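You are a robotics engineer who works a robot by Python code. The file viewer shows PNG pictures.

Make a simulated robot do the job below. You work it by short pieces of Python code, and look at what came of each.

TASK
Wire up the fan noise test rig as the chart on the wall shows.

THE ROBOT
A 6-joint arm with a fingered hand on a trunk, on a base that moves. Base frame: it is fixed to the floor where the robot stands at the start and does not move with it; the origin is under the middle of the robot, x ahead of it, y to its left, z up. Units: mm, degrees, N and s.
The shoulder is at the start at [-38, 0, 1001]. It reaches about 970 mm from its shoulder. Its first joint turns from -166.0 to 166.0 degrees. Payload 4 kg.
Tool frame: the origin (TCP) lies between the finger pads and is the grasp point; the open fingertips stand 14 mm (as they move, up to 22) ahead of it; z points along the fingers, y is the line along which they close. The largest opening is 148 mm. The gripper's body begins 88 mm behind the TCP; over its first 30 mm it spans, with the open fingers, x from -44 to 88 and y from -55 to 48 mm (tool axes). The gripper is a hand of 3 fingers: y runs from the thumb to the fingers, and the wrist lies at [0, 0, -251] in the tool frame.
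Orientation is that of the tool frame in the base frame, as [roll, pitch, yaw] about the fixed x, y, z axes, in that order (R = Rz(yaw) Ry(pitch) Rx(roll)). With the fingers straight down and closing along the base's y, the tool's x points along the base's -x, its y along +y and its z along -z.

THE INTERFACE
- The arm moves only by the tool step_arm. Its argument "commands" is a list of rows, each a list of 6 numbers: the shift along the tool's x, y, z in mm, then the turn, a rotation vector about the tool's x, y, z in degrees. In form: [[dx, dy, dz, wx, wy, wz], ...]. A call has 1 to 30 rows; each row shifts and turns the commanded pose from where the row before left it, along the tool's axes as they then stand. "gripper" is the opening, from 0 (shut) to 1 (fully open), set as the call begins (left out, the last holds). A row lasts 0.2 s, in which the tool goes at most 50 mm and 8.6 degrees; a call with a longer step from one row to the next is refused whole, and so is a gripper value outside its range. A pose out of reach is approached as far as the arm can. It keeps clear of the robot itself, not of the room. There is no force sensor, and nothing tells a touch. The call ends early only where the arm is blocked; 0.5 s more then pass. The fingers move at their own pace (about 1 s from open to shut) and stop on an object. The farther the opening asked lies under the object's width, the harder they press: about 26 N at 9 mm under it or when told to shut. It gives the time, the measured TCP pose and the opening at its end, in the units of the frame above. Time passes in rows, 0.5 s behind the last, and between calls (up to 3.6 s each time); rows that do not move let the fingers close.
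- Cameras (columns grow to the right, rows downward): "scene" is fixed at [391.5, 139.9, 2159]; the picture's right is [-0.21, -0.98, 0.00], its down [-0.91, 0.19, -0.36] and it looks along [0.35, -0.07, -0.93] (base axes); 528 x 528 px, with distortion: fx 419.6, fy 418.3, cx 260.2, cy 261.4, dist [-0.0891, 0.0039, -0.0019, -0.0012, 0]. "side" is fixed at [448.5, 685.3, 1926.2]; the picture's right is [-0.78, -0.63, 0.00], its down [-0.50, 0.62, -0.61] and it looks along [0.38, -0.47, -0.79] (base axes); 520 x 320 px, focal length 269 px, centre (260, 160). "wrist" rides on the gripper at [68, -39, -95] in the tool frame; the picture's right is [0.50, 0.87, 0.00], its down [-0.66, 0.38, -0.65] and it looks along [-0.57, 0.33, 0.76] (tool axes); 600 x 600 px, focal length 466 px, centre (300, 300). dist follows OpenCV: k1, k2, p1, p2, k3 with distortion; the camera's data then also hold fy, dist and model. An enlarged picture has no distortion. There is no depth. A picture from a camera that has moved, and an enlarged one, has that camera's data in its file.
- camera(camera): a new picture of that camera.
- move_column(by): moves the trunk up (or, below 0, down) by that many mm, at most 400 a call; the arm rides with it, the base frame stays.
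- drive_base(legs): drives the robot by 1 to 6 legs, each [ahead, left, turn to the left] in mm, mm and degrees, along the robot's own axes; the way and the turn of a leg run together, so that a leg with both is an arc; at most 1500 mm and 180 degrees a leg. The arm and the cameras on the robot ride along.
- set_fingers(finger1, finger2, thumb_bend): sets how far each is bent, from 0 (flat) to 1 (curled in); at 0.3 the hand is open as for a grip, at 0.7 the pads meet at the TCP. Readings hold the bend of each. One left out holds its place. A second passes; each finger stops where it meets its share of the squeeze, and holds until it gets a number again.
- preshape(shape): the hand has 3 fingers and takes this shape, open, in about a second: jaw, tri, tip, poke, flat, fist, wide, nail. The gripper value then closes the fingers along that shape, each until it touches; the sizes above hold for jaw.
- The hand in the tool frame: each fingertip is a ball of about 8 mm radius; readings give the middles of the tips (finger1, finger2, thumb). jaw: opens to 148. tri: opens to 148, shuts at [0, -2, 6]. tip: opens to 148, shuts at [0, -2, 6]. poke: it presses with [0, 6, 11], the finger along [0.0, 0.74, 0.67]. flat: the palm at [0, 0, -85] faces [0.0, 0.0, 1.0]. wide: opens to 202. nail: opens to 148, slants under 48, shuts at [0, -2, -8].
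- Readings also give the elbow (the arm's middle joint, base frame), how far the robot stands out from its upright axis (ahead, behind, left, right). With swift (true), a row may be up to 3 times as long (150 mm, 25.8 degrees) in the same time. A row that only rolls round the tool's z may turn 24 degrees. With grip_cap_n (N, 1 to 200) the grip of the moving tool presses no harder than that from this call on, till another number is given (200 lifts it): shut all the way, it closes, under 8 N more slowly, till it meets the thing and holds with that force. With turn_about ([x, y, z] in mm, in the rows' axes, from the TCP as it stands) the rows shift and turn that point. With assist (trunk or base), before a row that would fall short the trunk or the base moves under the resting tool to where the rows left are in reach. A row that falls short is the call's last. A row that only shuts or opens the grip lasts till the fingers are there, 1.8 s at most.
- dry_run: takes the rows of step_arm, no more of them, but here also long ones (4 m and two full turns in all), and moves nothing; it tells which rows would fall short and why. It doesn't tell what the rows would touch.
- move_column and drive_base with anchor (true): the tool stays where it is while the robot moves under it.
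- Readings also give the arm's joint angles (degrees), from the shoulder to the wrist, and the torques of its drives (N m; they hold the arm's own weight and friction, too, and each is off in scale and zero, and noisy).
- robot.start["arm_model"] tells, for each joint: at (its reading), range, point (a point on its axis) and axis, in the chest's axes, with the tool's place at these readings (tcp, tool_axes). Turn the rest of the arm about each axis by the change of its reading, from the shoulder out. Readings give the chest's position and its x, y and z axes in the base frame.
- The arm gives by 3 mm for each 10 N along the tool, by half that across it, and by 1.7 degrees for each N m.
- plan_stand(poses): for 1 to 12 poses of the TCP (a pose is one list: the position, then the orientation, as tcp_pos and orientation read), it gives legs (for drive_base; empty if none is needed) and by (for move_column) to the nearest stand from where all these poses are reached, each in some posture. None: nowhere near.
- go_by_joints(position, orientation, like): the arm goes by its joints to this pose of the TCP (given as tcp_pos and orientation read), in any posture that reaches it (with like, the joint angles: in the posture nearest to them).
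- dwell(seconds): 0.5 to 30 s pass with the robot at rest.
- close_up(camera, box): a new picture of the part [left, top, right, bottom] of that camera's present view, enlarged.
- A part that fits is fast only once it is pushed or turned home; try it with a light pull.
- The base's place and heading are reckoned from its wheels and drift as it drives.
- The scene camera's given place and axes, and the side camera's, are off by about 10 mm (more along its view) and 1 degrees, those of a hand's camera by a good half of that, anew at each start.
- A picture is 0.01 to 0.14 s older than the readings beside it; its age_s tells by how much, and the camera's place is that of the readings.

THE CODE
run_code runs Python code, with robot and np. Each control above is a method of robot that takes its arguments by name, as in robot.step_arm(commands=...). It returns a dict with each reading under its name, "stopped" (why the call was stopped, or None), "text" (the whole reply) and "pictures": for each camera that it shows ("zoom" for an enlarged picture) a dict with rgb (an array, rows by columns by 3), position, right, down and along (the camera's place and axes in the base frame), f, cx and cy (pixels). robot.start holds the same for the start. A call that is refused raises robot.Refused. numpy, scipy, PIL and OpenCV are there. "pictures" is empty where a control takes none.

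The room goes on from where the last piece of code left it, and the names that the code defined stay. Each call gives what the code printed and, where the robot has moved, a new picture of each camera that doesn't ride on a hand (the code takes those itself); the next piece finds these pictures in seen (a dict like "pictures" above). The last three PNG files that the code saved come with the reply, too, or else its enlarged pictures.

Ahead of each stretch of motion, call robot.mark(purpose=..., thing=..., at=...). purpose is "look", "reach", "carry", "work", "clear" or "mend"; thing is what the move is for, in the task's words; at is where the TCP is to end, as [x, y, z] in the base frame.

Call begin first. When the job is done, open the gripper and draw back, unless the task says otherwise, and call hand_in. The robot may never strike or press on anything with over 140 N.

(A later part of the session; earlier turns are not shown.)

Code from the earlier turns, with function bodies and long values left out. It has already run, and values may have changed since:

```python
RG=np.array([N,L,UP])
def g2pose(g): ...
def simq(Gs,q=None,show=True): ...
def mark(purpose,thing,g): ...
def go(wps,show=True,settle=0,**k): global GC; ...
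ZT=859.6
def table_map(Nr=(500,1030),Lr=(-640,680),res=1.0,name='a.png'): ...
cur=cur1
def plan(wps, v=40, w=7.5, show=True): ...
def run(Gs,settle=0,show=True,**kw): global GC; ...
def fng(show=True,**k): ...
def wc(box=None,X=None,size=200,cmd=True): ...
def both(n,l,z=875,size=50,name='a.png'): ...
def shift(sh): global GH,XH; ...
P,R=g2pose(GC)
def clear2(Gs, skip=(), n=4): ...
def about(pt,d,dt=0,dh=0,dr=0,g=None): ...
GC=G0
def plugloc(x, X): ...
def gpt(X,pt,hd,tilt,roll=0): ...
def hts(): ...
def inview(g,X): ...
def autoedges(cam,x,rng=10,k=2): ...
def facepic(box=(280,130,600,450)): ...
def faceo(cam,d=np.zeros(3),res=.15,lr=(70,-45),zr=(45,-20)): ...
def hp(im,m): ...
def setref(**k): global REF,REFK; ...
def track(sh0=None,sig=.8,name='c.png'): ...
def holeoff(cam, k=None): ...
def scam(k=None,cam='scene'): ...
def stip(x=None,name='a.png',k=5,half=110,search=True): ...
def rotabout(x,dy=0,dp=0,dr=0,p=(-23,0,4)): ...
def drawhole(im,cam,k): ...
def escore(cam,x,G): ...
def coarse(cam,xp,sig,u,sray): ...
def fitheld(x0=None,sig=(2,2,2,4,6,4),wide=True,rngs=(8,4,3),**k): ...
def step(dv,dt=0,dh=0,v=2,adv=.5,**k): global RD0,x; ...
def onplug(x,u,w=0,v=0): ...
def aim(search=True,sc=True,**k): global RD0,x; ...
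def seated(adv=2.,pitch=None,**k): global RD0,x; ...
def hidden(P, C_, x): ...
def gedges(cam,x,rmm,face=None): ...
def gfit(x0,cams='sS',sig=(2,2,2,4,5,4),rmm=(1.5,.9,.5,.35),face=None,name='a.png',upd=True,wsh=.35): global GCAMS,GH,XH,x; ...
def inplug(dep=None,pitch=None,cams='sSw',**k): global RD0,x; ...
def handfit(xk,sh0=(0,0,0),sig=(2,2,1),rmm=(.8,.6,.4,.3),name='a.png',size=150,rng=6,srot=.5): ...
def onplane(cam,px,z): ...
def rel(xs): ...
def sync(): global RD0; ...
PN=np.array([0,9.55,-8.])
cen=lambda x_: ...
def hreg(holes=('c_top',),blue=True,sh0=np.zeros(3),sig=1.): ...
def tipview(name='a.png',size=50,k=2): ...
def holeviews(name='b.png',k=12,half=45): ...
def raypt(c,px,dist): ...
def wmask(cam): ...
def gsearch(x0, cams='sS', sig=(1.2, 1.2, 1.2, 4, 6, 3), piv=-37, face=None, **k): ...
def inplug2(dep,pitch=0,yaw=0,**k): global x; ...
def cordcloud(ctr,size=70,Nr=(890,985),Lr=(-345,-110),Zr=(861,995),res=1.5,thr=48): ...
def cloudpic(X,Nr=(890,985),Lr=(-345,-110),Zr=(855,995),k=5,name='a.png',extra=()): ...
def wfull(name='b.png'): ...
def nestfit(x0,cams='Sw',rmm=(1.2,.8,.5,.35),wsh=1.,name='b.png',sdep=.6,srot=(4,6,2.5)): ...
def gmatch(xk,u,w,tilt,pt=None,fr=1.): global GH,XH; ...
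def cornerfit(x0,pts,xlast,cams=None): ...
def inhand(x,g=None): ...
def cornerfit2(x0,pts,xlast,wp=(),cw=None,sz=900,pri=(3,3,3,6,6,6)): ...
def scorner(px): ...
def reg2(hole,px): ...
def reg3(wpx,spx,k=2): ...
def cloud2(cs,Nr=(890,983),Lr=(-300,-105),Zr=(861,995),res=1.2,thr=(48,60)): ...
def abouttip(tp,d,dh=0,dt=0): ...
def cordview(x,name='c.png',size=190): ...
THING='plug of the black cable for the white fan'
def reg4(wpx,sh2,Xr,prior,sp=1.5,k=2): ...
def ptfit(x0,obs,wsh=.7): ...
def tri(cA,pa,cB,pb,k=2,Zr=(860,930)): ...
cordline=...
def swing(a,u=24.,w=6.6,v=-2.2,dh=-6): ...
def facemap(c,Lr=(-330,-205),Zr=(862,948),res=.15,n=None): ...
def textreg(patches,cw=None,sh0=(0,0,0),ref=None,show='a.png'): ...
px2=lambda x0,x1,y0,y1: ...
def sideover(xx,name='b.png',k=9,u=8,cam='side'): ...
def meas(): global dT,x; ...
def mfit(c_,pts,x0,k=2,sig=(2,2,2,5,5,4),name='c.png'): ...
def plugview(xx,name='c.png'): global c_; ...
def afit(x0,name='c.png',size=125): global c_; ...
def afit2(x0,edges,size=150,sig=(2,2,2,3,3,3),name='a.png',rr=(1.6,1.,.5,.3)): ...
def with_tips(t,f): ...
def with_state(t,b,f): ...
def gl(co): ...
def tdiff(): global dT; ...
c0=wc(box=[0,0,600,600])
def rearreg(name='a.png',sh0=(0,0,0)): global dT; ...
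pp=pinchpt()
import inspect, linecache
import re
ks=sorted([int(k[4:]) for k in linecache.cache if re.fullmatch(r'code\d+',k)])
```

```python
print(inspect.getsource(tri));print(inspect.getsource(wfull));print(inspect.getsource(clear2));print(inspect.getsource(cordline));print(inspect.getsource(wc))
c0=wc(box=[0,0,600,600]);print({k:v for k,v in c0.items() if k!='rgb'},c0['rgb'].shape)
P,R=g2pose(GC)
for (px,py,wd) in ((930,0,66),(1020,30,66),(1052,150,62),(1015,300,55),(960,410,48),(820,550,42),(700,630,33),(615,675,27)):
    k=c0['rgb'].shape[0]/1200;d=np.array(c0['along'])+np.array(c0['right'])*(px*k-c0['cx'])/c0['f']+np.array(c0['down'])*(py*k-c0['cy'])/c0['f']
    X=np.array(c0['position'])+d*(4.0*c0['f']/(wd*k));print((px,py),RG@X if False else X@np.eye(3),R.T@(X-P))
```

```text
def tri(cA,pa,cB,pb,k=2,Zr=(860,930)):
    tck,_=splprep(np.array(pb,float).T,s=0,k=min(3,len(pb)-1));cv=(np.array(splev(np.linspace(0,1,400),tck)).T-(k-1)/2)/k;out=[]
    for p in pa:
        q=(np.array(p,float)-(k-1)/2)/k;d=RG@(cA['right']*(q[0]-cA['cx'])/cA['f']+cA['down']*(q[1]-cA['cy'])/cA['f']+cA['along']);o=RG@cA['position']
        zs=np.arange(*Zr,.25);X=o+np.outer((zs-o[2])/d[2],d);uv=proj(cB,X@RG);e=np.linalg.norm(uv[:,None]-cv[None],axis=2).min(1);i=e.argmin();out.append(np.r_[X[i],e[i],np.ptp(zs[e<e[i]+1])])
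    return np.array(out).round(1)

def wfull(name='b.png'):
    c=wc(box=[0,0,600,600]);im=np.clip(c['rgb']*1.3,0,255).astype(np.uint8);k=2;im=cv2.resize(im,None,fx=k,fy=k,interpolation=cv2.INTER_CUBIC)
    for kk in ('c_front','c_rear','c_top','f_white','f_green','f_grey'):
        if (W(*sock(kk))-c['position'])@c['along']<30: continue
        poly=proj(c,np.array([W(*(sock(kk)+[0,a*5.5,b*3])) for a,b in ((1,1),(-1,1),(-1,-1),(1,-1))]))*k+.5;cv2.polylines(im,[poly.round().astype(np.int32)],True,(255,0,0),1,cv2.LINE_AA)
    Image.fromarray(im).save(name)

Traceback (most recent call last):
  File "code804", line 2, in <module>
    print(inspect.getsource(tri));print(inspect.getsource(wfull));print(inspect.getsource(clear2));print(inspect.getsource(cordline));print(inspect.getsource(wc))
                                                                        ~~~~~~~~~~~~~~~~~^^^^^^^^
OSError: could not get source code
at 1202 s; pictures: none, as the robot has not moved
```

```python
c0=wc(box=[0,0,600,600]);print({k:v for k,v in c0.items() if k!='rgb'},c0['rgb'].shape)
P,R=g2pose(GC)
for (px,py,wd) in ((930,0,66),(1020,30,66),(1052,150,62),(1015,300,55),(960,410,48),(820,550,42),(700,630,33),(615,675,27)):
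    k=c0['rgb'].shape[0]/1200;d=np.array(c0['along'])+np.array(c0['right'])*(px*k-c0['cx'])/c0['f']+np.array(c0['down'])*(py*k-c0['cy'])/c0['f']
    X=np.array(c0['position'])+d*(4.0*c0['f']/(wd*k));print((px,py),RG@X,R.T@(X-P))
print(RG@(P+R@np.array(cur['fingertips']).T.T[0]),RG@(P+R@np.array(cur['fingertips'])[1]),RG@(P+R@np.array(cur['fingertips'])[2]))
print(clear2([GC]))
```

```text
{'position': array([ 764.67, -257.17,  940.58]), 'right': array([ 0.53, -0.72,  0.46]), 'down': array([-0.66, -0.01,  0.75]), 'along': array([-0.53, -0.7 , -0.48]), 'f': 466.5, 'cx': 300.0, 'cy': 300.0, 'age_s': 0.056, 'P': array([ 710.6, -344.5,  879. ]), 'R': array([[ 1.  ,  0.04,  0.02],
       [ 0.05, -0.85, -0.53],
       [-0.  ,  0.53, -0.85]]), 't': 1201.8, 'tips': array([[ 35.7,  20.6,   9.5],
       [-29.3,  15.5,   6.5],
       [ -0.1,  28.2, -40.5]]), 'stand': 5} (600, 600, 3)
(930, 0) [ 785.05 -267.73  895.33] [ 69.95 -18.67 -30.62]
(1020, 30) [ 786.95 -271.56  899.18] [ 71.44 -13.23 -31.77]
(1052, 150) [ 783.61 -277.01  903.26] [ 67.55  -6.77 -32.54]
(1015, 300) [ 775.64 -283.6   905.47] [ 58.94  -0.74 -31.38]
(960, 410) [ 766.7  -290.93  905.14] [ 49.28   4.47 -27.73]
(820, 550) [ 748.79 -293.29  904.01] [ 31.22   4.27 -26.52]
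(700, 630) [ 726.27 -305.2   894.68] [  7.58   7.38 -13.58]
(615, 675) [ 703.32 -316.99  883.74] [-16.48   9.49   0.64]
[ 756.69 -325.58  882.11] [ 691.43 -326.49  881.96] [ 718.99 -309.38  928.54]
[(13.7, 'table', 'f2tip'), (13.9, 'table', 'f1tip'), (26.9, 'table', 'thpip'), (64.7, 'table', 'cam')]
at 1202 s; pictures: 4041_zoom.png
```

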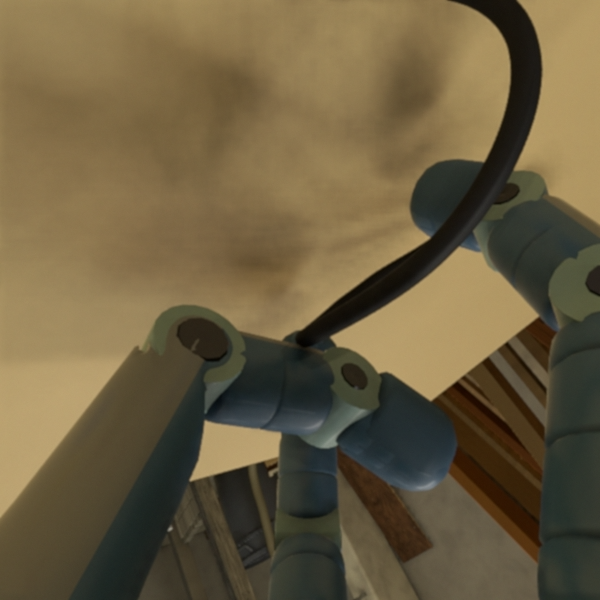

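```python
wp=[about(pp,np.array([0,-1,25.])),about(pp,np.array([4,-12,60.])),about(pp,np.array([22,-45,66.]),dh=-4,dt=-2)]
mark('clear',THING,wp[-1])
Gs,ok=plan(wp,v=20,w=4);run(Gs,settle=2);print(cur['bend'])
wfull('b.png');both(770,-360,870,60,'a.png');t=table_map((620,1030),(-560,-60),.42,'c.png')
```

```text
7 rows 1 0 every row is in reach []
t 1203.7 g [ 737.56 -356.87  955.58  -88.23   30.     -0.1 ] err [-3.74 -2.4  -0.54 -0.23 -0.   -0.1 ] q [ 24.8   3.3  98.5 -26.3  55.6  77.5] tips [[54.5, 32.3, 5.6], [-37.5, 21.1, 6.3]]
[0.4, 0.5, 1.0]
at 1204 s; pictures: scene, side, b.png, a.png, c.png
```

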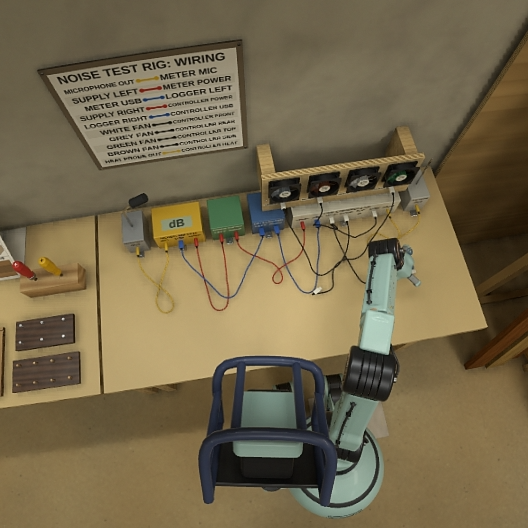

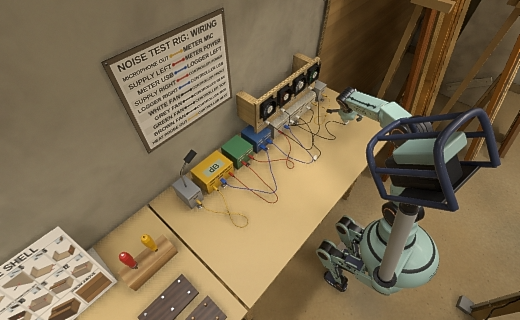

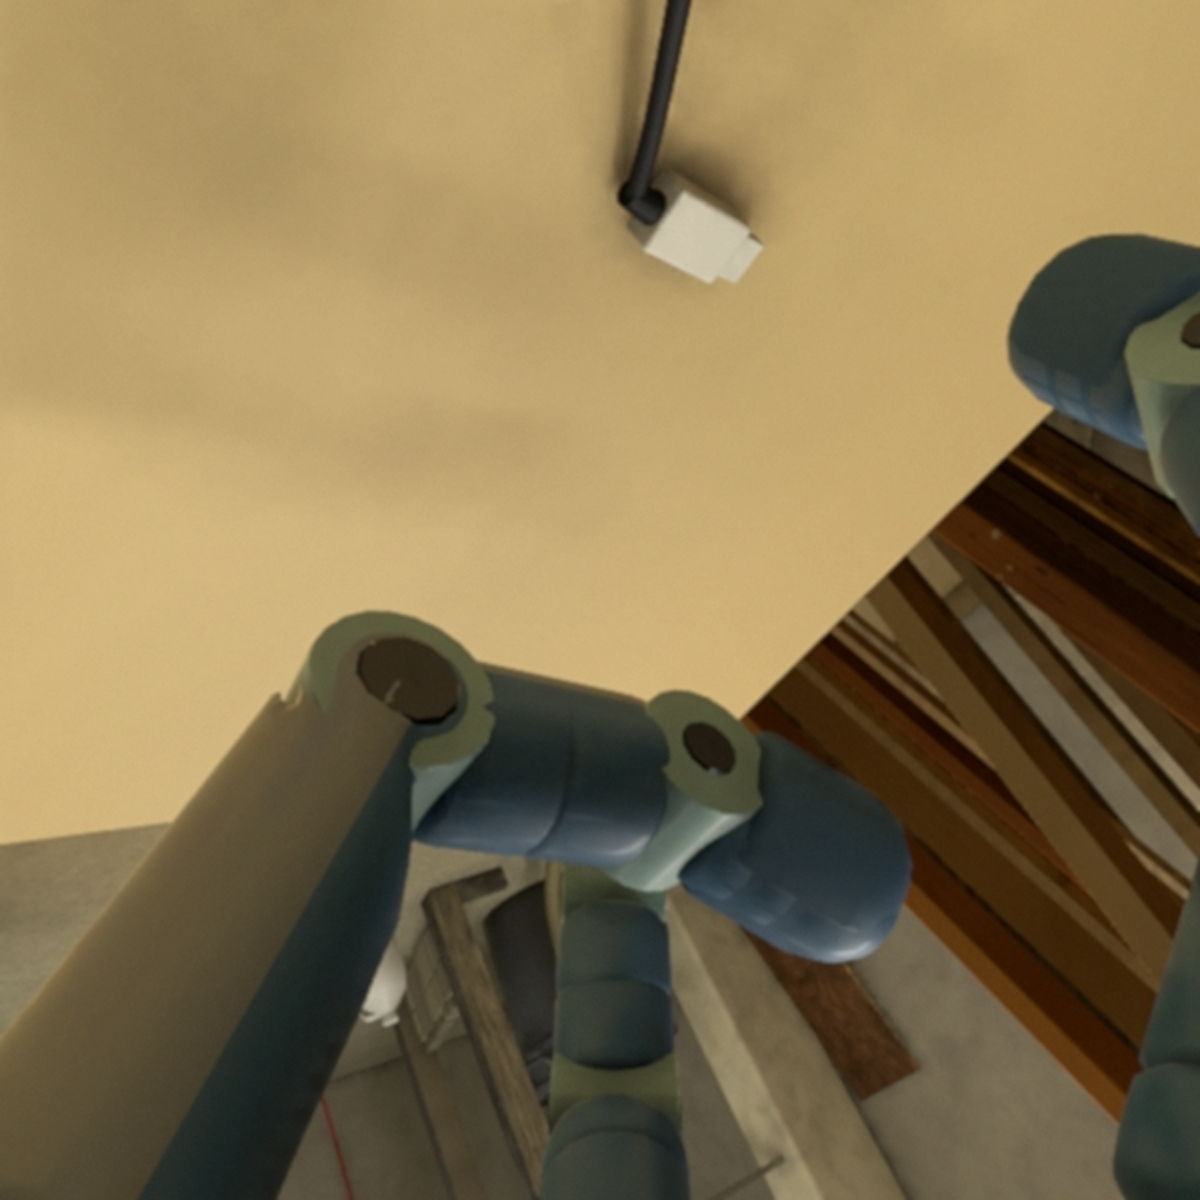

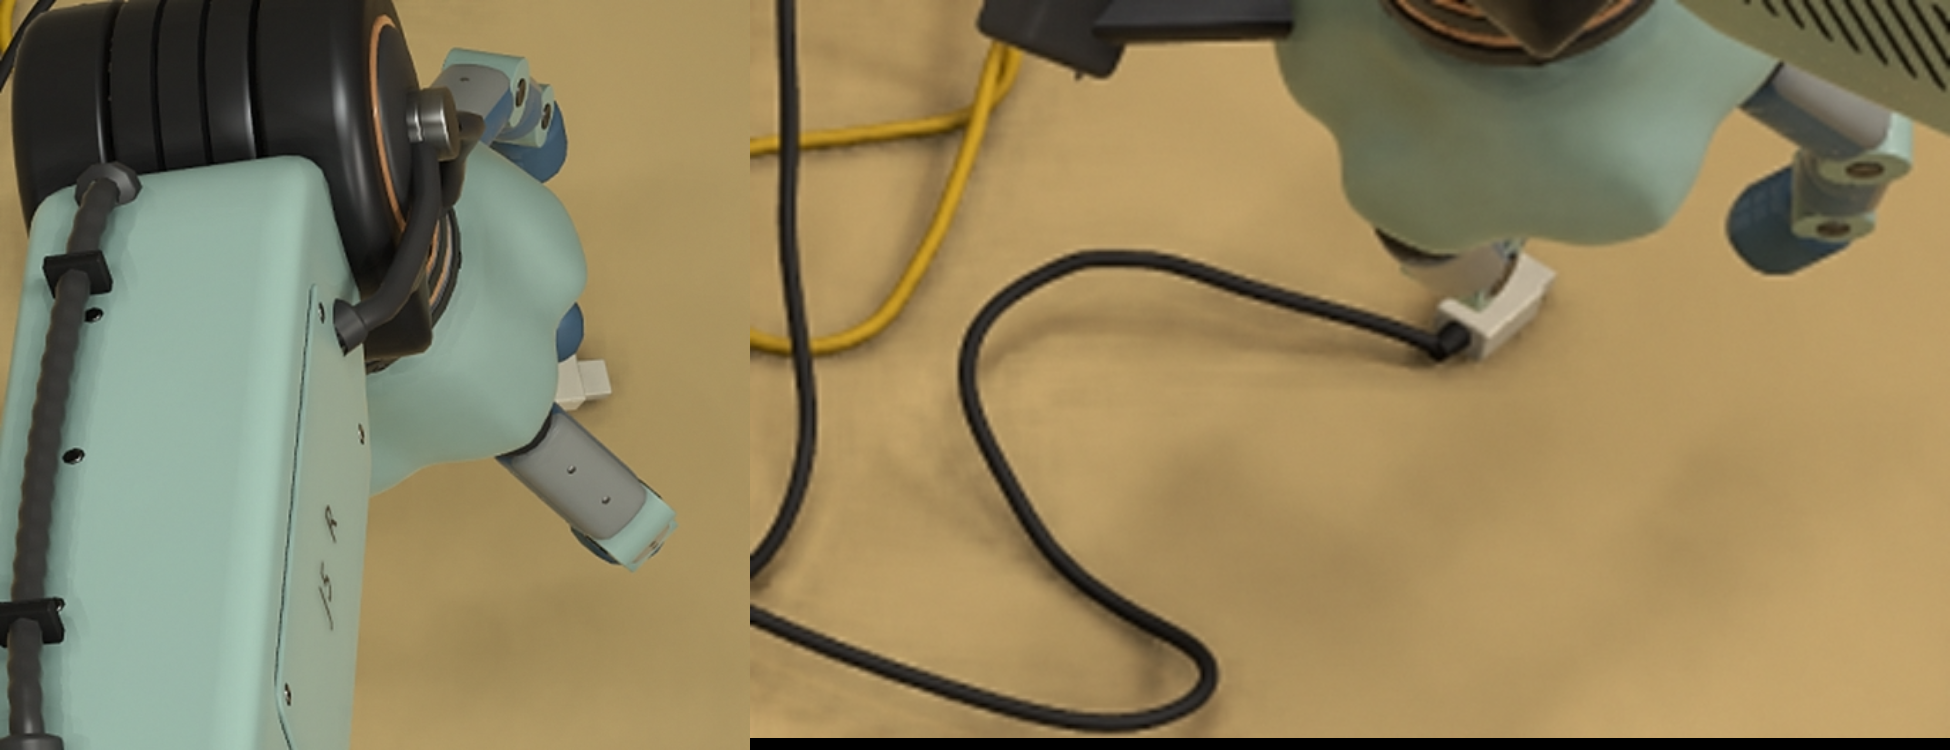

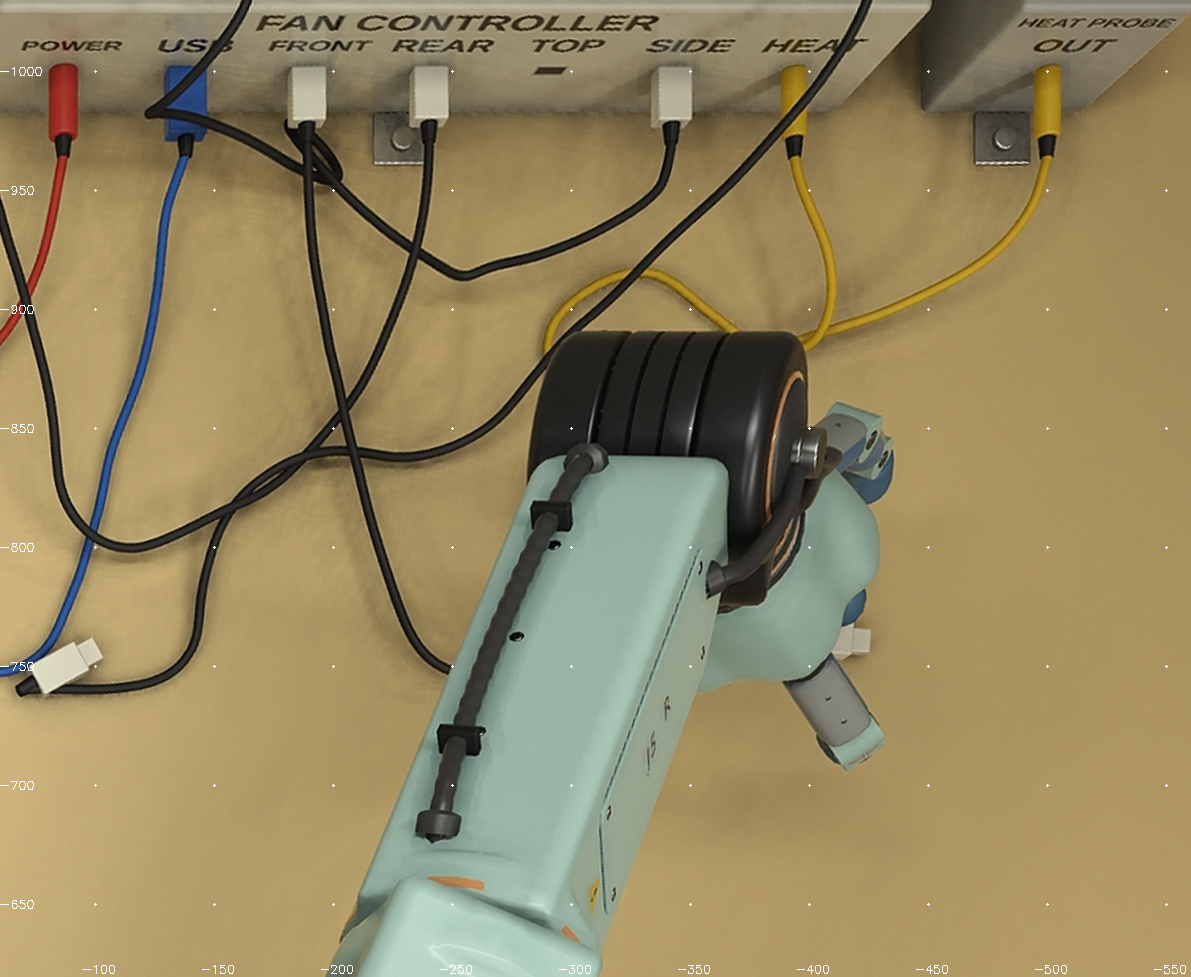

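```python
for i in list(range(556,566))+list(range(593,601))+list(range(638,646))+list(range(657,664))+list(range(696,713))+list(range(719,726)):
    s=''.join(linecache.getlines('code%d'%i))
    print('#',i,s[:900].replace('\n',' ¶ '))
xk=gfit(np.r_[761,-425,ZT+4.5,-92,0,0],'w',sig=(3,3,.3,4,.1,.1),rmm=(3,2,1.5,1.2,.9,.5,.35),upd=False,name='b.png');print(xk)
```

```text
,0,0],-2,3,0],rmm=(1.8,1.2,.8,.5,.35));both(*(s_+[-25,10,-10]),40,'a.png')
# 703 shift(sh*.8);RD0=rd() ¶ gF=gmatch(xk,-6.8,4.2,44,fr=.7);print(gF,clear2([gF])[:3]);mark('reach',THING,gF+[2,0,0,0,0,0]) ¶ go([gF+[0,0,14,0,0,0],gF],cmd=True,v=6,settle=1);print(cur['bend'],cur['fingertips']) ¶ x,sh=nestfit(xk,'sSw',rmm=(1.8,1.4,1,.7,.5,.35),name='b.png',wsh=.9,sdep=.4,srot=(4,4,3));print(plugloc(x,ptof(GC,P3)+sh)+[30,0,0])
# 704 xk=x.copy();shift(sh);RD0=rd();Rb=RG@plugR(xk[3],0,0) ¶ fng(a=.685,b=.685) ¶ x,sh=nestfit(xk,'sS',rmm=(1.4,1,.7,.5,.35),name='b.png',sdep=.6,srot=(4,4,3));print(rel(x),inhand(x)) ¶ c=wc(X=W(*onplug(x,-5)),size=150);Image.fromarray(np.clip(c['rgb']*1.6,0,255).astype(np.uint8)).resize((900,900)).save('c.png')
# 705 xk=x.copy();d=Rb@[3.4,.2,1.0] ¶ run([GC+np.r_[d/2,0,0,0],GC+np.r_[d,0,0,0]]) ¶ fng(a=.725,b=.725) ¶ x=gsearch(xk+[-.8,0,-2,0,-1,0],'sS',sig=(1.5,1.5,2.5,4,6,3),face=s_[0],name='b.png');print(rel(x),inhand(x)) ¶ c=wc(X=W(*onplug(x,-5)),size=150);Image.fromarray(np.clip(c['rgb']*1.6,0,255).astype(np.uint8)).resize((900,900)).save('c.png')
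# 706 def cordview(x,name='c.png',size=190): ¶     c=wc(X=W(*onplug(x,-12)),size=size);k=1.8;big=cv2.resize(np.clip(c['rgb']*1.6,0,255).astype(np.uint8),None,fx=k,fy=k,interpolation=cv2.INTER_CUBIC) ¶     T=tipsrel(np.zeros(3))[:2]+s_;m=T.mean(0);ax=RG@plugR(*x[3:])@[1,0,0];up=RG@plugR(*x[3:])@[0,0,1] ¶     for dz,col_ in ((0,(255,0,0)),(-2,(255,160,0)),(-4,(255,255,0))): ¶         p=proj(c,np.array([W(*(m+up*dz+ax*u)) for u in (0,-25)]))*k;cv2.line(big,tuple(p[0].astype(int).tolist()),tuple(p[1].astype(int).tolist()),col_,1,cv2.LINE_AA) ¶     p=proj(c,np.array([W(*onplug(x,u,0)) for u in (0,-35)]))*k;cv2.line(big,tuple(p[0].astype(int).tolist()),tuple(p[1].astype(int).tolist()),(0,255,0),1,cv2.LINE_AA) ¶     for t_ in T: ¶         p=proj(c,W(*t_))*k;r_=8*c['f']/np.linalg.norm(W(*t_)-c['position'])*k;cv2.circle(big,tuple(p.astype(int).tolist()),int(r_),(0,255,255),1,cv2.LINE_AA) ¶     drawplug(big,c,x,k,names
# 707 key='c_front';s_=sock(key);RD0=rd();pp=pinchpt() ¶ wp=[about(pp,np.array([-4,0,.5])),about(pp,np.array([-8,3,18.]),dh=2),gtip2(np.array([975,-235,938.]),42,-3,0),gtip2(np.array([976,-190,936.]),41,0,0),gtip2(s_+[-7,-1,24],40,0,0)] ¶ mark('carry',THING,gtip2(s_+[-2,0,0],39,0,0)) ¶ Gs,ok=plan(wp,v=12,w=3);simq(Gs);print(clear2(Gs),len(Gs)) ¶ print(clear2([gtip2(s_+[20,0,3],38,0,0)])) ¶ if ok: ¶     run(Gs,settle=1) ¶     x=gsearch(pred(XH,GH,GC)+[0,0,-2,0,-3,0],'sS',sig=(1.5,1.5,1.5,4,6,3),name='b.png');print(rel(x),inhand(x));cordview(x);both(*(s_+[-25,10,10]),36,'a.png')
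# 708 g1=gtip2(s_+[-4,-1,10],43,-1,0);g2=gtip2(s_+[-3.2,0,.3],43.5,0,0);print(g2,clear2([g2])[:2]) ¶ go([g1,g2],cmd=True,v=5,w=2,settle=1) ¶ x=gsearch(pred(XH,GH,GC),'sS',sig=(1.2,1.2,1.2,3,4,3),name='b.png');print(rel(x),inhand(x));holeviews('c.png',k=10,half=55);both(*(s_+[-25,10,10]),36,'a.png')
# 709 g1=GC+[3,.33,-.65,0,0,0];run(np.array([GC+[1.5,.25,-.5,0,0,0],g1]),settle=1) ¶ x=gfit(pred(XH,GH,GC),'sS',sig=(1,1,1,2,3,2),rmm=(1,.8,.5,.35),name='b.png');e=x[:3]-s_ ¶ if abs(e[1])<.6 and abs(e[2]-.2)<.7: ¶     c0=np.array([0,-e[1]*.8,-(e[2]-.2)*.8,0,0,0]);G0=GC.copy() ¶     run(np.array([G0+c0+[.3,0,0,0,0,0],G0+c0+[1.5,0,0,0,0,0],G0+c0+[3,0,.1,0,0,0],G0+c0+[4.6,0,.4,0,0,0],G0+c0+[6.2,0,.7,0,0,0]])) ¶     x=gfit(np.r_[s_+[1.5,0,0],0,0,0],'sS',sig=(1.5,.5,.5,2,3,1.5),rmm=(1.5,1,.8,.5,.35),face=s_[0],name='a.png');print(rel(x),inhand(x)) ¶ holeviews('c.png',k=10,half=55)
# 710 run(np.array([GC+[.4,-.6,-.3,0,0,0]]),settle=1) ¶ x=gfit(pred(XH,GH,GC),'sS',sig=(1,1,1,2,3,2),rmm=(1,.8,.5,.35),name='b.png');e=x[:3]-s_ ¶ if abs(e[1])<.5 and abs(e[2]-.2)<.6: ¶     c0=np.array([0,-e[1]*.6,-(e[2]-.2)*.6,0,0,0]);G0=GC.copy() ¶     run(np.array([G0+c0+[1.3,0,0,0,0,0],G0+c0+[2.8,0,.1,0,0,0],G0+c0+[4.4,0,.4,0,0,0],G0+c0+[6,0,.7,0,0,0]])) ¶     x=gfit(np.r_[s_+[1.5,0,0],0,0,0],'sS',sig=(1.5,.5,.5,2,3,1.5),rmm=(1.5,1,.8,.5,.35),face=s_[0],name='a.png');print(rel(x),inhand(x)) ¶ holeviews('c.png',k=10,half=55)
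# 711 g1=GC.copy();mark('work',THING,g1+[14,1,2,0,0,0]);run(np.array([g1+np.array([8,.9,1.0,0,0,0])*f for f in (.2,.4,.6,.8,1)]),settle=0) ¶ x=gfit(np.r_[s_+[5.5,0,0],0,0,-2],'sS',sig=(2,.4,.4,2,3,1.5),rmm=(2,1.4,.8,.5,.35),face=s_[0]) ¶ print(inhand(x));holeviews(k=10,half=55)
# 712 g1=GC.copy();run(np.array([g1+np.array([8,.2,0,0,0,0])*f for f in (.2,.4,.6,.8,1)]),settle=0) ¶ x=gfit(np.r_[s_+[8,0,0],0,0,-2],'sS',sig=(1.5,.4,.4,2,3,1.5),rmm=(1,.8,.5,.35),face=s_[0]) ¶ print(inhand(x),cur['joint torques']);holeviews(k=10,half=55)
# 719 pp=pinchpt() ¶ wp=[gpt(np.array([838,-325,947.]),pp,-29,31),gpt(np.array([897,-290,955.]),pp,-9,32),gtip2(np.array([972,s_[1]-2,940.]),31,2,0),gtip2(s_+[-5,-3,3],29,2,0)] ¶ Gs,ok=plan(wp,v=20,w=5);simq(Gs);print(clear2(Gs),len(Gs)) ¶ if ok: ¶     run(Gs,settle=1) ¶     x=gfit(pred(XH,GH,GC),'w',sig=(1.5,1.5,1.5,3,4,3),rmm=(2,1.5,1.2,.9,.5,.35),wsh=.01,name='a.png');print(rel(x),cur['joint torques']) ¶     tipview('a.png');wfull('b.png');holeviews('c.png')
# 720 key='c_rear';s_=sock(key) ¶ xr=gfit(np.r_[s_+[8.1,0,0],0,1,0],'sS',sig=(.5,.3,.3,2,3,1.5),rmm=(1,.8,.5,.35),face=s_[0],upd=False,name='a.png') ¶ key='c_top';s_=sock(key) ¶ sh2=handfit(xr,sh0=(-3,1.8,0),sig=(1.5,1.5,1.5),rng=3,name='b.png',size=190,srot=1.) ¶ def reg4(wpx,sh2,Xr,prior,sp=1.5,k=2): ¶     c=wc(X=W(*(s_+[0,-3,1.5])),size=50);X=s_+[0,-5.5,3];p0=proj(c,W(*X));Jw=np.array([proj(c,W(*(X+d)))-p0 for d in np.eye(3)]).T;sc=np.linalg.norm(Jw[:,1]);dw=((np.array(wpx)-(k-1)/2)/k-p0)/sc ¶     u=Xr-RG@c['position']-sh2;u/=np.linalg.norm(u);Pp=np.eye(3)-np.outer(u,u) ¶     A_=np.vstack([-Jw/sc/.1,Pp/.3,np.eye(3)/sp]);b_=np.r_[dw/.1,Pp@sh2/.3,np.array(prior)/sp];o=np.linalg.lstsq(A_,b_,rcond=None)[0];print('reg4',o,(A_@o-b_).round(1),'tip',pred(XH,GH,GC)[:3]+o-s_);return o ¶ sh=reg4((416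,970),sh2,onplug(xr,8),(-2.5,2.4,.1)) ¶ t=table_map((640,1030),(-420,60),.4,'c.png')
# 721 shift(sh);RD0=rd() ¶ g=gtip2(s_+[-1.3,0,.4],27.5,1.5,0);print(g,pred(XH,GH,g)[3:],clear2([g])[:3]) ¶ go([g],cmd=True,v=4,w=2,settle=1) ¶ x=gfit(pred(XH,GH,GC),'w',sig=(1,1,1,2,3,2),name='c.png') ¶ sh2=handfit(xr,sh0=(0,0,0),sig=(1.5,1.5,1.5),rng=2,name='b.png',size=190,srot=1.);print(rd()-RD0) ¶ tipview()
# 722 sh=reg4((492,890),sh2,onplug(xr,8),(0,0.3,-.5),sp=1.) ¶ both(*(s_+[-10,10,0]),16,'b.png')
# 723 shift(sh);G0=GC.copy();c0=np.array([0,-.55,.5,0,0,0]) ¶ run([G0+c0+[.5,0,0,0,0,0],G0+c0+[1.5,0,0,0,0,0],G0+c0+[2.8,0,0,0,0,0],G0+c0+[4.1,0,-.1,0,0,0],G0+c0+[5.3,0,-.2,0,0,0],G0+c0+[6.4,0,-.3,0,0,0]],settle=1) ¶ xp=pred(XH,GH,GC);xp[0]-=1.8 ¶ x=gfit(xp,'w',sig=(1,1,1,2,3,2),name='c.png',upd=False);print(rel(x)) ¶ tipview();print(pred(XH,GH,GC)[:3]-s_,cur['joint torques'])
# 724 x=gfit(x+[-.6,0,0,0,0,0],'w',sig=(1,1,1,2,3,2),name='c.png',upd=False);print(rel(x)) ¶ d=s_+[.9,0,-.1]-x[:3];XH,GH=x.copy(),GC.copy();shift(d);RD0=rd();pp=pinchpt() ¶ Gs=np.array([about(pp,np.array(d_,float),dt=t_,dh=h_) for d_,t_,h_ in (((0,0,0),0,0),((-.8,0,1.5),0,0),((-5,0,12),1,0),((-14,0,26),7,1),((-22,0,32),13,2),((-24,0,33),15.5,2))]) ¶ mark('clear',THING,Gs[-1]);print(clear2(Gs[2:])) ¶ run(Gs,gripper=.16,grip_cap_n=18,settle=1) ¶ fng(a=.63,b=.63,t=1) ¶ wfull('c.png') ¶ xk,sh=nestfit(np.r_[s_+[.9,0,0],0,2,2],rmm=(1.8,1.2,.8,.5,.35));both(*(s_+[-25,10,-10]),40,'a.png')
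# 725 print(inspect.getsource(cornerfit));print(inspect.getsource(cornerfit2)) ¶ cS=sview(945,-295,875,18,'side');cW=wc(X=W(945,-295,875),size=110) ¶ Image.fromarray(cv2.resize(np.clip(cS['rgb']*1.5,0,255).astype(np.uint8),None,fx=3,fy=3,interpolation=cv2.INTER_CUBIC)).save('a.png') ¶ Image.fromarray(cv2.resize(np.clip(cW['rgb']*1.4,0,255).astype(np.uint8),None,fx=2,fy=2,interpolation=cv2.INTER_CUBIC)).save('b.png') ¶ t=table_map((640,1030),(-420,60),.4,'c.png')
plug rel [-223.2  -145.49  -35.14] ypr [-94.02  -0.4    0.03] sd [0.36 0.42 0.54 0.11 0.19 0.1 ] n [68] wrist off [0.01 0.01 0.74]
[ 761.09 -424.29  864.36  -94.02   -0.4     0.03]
at 1204 s; pictures: b.png
```

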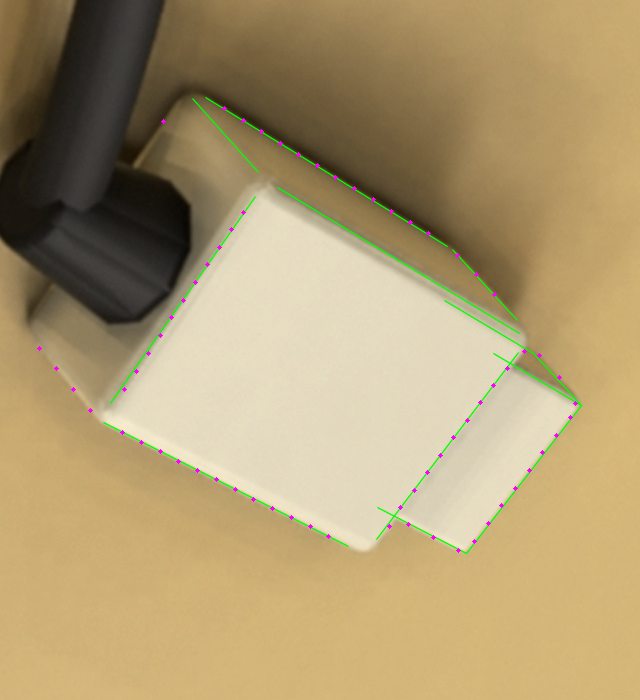

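```python
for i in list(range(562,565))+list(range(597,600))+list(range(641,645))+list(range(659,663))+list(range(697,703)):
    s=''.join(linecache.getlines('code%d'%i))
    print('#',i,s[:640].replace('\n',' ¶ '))
xk[4:]=0;xk[2]=ZT+4.5
mark('reach',THING,gpt(onplug(xk,6.5,5),PN,xk[3]-3,30))
gA=gpt(onplug(xk,16,48),PN,xk[3]-4,30)
Gs,ok=plan([gA],v=10,w=4);simq(Gs);print(gA,clear2(Gs))
if ok:
    run(Gs,gripper=.15,grip_cap_n=8,settle=1);fng(t=1)
    xw=afit2(xk,('lD','RD','Rr','rU','FU','Fl'),size=120,sig=(3,3,2,3,2,2),name='c.png',rr=(3.5,2.5,1.2,.6,.3));print(xw-xk,xw)
```

```text
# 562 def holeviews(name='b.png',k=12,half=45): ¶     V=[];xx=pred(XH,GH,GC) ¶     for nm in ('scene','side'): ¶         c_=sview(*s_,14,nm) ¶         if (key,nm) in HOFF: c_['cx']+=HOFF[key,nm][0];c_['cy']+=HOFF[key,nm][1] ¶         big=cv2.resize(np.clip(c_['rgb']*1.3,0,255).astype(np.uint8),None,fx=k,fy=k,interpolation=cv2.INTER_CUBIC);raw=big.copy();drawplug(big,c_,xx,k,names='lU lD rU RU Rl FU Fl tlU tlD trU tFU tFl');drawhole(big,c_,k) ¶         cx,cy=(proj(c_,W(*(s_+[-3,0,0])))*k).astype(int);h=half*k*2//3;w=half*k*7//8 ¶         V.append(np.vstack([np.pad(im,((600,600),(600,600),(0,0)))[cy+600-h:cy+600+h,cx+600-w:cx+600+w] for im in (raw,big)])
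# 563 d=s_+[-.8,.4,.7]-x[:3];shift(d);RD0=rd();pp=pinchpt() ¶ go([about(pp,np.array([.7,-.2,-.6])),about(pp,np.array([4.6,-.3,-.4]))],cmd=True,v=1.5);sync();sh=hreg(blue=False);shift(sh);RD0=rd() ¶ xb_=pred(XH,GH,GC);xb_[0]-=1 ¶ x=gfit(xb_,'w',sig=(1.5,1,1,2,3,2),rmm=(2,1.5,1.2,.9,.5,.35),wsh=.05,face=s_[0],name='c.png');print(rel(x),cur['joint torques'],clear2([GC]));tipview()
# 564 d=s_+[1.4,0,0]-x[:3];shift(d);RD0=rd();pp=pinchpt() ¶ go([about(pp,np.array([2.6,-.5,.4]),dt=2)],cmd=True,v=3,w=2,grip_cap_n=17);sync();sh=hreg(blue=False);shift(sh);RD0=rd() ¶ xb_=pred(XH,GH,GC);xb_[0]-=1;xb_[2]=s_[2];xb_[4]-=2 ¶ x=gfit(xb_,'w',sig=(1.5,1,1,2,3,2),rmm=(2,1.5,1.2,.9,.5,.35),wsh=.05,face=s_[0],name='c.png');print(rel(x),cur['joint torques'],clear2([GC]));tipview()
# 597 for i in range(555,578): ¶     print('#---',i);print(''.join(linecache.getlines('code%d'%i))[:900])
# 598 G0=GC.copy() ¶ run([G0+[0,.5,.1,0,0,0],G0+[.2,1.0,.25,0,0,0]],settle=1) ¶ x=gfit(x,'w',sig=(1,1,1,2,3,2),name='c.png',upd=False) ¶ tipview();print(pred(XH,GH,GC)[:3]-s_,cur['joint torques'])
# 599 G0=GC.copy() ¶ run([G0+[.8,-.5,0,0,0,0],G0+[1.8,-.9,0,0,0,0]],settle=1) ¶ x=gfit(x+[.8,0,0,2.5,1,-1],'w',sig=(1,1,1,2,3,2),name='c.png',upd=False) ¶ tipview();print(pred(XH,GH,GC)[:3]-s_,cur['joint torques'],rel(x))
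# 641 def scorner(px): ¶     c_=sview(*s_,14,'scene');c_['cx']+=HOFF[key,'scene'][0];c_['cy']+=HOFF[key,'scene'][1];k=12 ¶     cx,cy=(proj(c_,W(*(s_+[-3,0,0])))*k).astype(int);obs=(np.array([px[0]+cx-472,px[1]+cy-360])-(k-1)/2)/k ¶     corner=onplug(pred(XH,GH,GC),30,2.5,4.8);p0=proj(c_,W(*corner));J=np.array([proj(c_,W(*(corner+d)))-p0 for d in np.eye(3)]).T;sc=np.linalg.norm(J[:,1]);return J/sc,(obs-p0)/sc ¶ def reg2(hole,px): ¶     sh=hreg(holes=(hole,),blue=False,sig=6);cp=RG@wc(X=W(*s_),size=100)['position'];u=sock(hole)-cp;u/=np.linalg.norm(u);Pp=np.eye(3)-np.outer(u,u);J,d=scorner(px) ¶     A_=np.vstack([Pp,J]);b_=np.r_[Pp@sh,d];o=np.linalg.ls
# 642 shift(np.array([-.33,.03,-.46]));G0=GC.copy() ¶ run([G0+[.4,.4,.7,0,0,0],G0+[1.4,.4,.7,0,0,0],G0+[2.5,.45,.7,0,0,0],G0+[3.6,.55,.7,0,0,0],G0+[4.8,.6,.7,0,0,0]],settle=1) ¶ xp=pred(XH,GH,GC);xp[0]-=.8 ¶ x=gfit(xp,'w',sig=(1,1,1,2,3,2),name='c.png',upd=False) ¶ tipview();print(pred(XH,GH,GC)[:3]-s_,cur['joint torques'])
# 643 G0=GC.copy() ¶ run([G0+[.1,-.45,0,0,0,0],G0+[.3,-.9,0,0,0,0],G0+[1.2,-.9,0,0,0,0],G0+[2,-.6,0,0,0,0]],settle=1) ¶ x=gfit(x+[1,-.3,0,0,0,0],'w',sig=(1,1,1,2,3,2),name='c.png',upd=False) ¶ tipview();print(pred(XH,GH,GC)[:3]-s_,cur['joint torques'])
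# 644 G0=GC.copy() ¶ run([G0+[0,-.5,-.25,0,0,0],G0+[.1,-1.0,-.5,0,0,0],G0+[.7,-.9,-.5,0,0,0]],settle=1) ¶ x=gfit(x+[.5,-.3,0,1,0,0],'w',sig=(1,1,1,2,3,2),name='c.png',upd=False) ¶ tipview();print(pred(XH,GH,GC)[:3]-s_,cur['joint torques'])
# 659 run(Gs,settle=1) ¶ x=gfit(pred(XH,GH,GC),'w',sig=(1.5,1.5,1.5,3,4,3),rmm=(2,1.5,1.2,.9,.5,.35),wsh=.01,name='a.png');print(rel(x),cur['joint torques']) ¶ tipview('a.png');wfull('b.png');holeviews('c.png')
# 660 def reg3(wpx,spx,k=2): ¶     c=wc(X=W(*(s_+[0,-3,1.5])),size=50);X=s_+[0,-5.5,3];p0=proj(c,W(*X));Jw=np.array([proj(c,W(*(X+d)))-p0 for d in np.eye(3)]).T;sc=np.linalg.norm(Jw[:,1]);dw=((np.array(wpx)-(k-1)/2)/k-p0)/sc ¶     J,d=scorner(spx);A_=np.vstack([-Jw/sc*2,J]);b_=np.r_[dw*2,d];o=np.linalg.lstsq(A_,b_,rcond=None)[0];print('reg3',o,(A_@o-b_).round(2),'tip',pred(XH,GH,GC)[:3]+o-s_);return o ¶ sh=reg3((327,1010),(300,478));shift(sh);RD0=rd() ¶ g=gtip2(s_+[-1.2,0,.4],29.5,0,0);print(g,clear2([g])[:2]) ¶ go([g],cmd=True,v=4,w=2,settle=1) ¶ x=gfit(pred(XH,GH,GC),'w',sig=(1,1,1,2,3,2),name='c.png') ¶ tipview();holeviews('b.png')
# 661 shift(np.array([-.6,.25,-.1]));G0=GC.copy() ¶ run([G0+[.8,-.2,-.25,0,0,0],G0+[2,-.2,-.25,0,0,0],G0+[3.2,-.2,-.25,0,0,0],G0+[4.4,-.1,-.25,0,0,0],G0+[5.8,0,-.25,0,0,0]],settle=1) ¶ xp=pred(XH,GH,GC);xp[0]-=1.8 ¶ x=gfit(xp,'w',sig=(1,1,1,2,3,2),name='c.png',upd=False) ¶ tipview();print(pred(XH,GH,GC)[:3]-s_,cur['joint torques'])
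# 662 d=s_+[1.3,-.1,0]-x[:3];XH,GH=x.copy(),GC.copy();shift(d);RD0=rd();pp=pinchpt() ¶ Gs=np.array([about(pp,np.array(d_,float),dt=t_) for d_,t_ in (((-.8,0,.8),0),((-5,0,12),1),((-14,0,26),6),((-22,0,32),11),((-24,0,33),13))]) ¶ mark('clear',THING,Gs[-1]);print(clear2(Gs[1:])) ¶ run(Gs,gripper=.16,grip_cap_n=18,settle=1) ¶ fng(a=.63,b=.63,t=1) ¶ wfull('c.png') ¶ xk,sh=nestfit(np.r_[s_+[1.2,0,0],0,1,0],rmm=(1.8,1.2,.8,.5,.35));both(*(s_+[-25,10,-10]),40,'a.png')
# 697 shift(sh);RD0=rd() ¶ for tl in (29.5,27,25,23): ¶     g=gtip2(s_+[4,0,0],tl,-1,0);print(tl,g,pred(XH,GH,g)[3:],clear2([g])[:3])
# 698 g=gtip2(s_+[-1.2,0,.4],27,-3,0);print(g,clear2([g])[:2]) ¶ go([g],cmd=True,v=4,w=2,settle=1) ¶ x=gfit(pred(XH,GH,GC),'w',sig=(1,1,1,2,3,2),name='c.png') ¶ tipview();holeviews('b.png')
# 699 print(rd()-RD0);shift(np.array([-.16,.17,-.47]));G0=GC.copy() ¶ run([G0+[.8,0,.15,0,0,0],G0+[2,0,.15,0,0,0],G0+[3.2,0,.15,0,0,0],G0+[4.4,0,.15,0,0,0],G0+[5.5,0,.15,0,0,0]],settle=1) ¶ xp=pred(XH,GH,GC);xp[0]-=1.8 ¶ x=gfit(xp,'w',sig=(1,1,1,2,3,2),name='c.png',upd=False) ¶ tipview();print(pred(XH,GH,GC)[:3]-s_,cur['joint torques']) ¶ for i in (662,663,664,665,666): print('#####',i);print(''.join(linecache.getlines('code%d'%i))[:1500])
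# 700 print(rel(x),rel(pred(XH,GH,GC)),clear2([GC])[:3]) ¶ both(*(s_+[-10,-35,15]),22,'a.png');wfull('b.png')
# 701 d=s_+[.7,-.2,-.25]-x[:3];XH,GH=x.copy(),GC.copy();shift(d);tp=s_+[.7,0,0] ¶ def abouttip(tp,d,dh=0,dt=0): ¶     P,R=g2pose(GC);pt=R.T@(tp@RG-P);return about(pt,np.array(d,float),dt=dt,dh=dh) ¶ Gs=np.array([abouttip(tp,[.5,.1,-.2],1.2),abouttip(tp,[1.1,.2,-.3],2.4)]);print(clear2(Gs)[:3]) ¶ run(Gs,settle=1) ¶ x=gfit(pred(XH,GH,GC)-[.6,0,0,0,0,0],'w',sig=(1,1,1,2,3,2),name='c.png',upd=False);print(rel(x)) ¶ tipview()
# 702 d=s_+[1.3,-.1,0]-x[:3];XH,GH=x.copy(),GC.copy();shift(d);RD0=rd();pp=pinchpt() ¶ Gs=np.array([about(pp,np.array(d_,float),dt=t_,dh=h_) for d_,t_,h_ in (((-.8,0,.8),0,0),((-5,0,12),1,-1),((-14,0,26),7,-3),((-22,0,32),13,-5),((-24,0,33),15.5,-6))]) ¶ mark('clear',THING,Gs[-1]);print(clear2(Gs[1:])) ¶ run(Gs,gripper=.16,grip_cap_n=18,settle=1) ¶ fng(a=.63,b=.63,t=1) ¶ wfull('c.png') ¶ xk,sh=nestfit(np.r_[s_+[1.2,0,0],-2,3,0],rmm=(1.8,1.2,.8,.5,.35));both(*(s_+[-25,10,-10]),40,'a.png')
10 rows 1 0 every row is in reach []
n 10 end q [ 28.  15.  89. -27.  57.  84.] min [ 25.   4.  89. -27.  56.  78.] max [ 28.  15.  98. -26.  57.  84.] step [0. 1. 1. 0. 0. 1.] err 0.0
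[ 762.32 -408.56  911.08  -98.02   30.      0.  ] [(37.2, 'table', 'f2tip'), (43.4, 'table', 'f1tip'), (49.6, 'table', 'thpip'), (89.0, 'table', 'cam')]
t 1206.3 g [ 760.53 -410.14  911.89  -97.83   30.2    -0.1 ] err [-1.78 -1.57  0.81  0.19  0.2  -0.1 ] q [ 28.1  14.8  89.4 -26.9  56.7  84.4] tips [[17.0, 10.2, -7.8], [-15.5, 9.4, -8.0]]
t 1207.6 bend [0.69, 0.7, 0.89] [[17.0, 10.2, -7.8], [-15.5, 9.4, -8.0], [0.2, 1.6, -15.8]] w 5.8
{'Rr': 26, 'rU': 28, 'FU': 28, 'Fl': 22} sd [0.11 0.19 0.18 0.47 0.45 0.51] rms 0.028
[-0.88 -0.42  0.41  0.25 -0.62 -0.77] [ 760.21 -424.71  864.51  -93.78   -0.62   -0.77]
at 1208 s; pictures: scene, side, c.png
```

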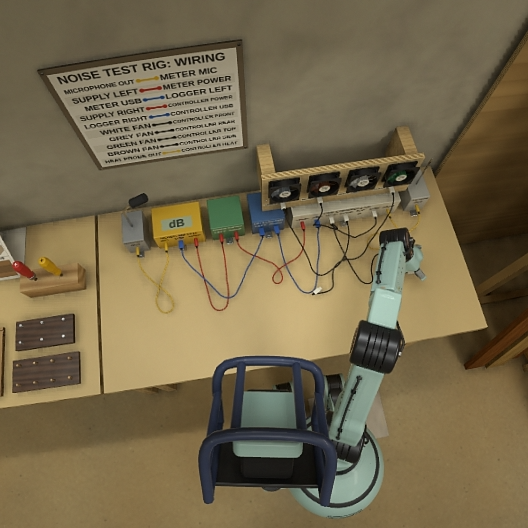

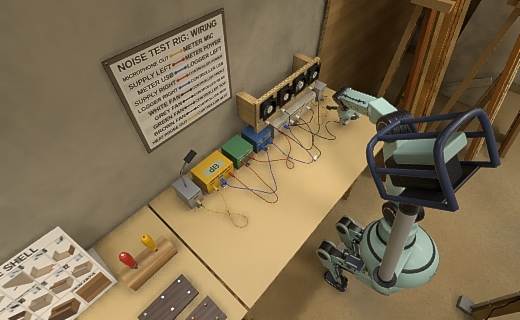

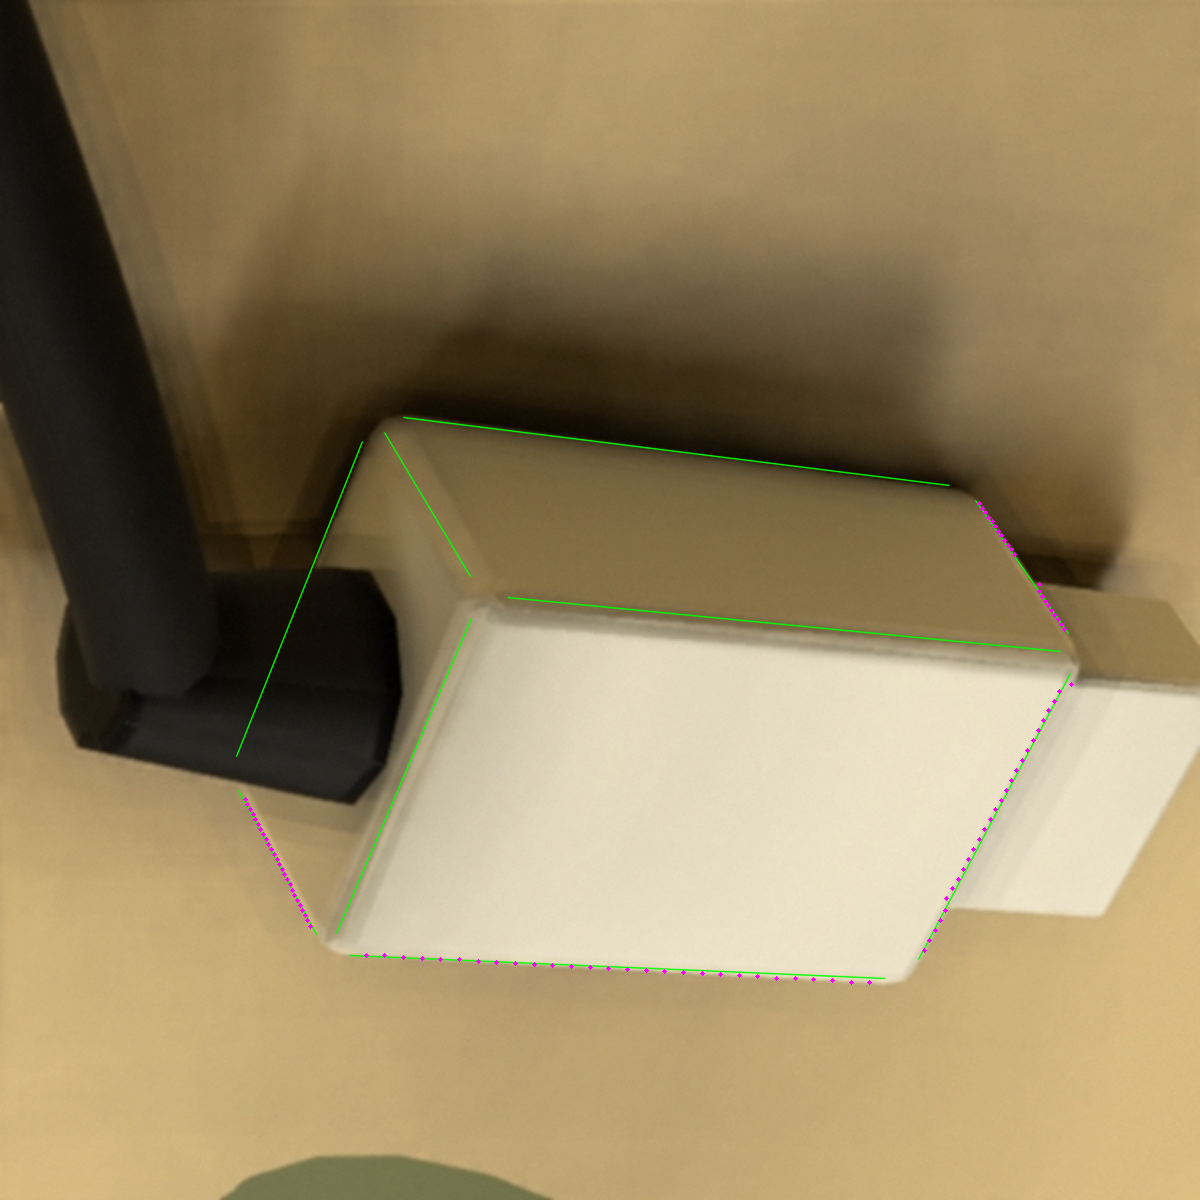

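```python
shift(np.array([0,0,-.3]));xk=np.r_[xw[:2],ZT+4.5,xw[3],0,0]
wps=[gpt(onplug(xk,9,20,0),PN,xk[3]-3,30),gpt(onplug(xk,7.,5.3,-.2),PN,xk[3]-3,30)]
mark('reach',THING,wps[-1]);go(wps,cmd=True,v=12,w=6,settle=1)
x=gfit(xk,'w',sig=(2,2,.3,5,.5,.5),upd=False);print(x-xk,rel(x),hts(),cur['bend'])
xw=afit2(x,('lD','RD','Rr','rU','FU'),size=130,sig=(2,2,1,3,1,1),name='c.png',rr=(1.,.6,.3));print(xw-xk,rel(xw))
```

```text
t 1209.5 g [ 758.39 -401.54  868.89  -97.03   30.2     0.  ] err [-3.35 -1.56  0.51 -0.25  0.2   0.  ] q [ 26.7  16.4  94.2 -29.5  51.3  88.7] tips [[17.0, 10.2, -7.8], [-15.8, 9.6, -7.9]]
plug rel [-223.88 -145.61  -35.59] ypr [-94.95  -1.08   1.19] sd [0.43 0.43 0.26 0.35 0.2  0.45] n [38] wrist off [0.01 0.01 0.14]
[ 0.2   0.3  -0.18 -1.17 -1.08  1.19] [[8.4, 16.2, 4.9], [6.8, -16.5, 5.3]] [10.47 10.26 47.26] [0.69, 0.7, 1.0]
{'lD': 2, 'Rr': 11, 'rU': 24, 'FU': 10} sd [0.34 0.35 0.2  0.41 0.34 0.71] rms 0.025
[-0.64 -0.86 -0.57  0.02 -0.27  1.17] [[7.6, 17.5, 5.6], [5.3, -15.3, 6.0]]
at 1209 s; pictures: scene, side, a.png, c.png
```

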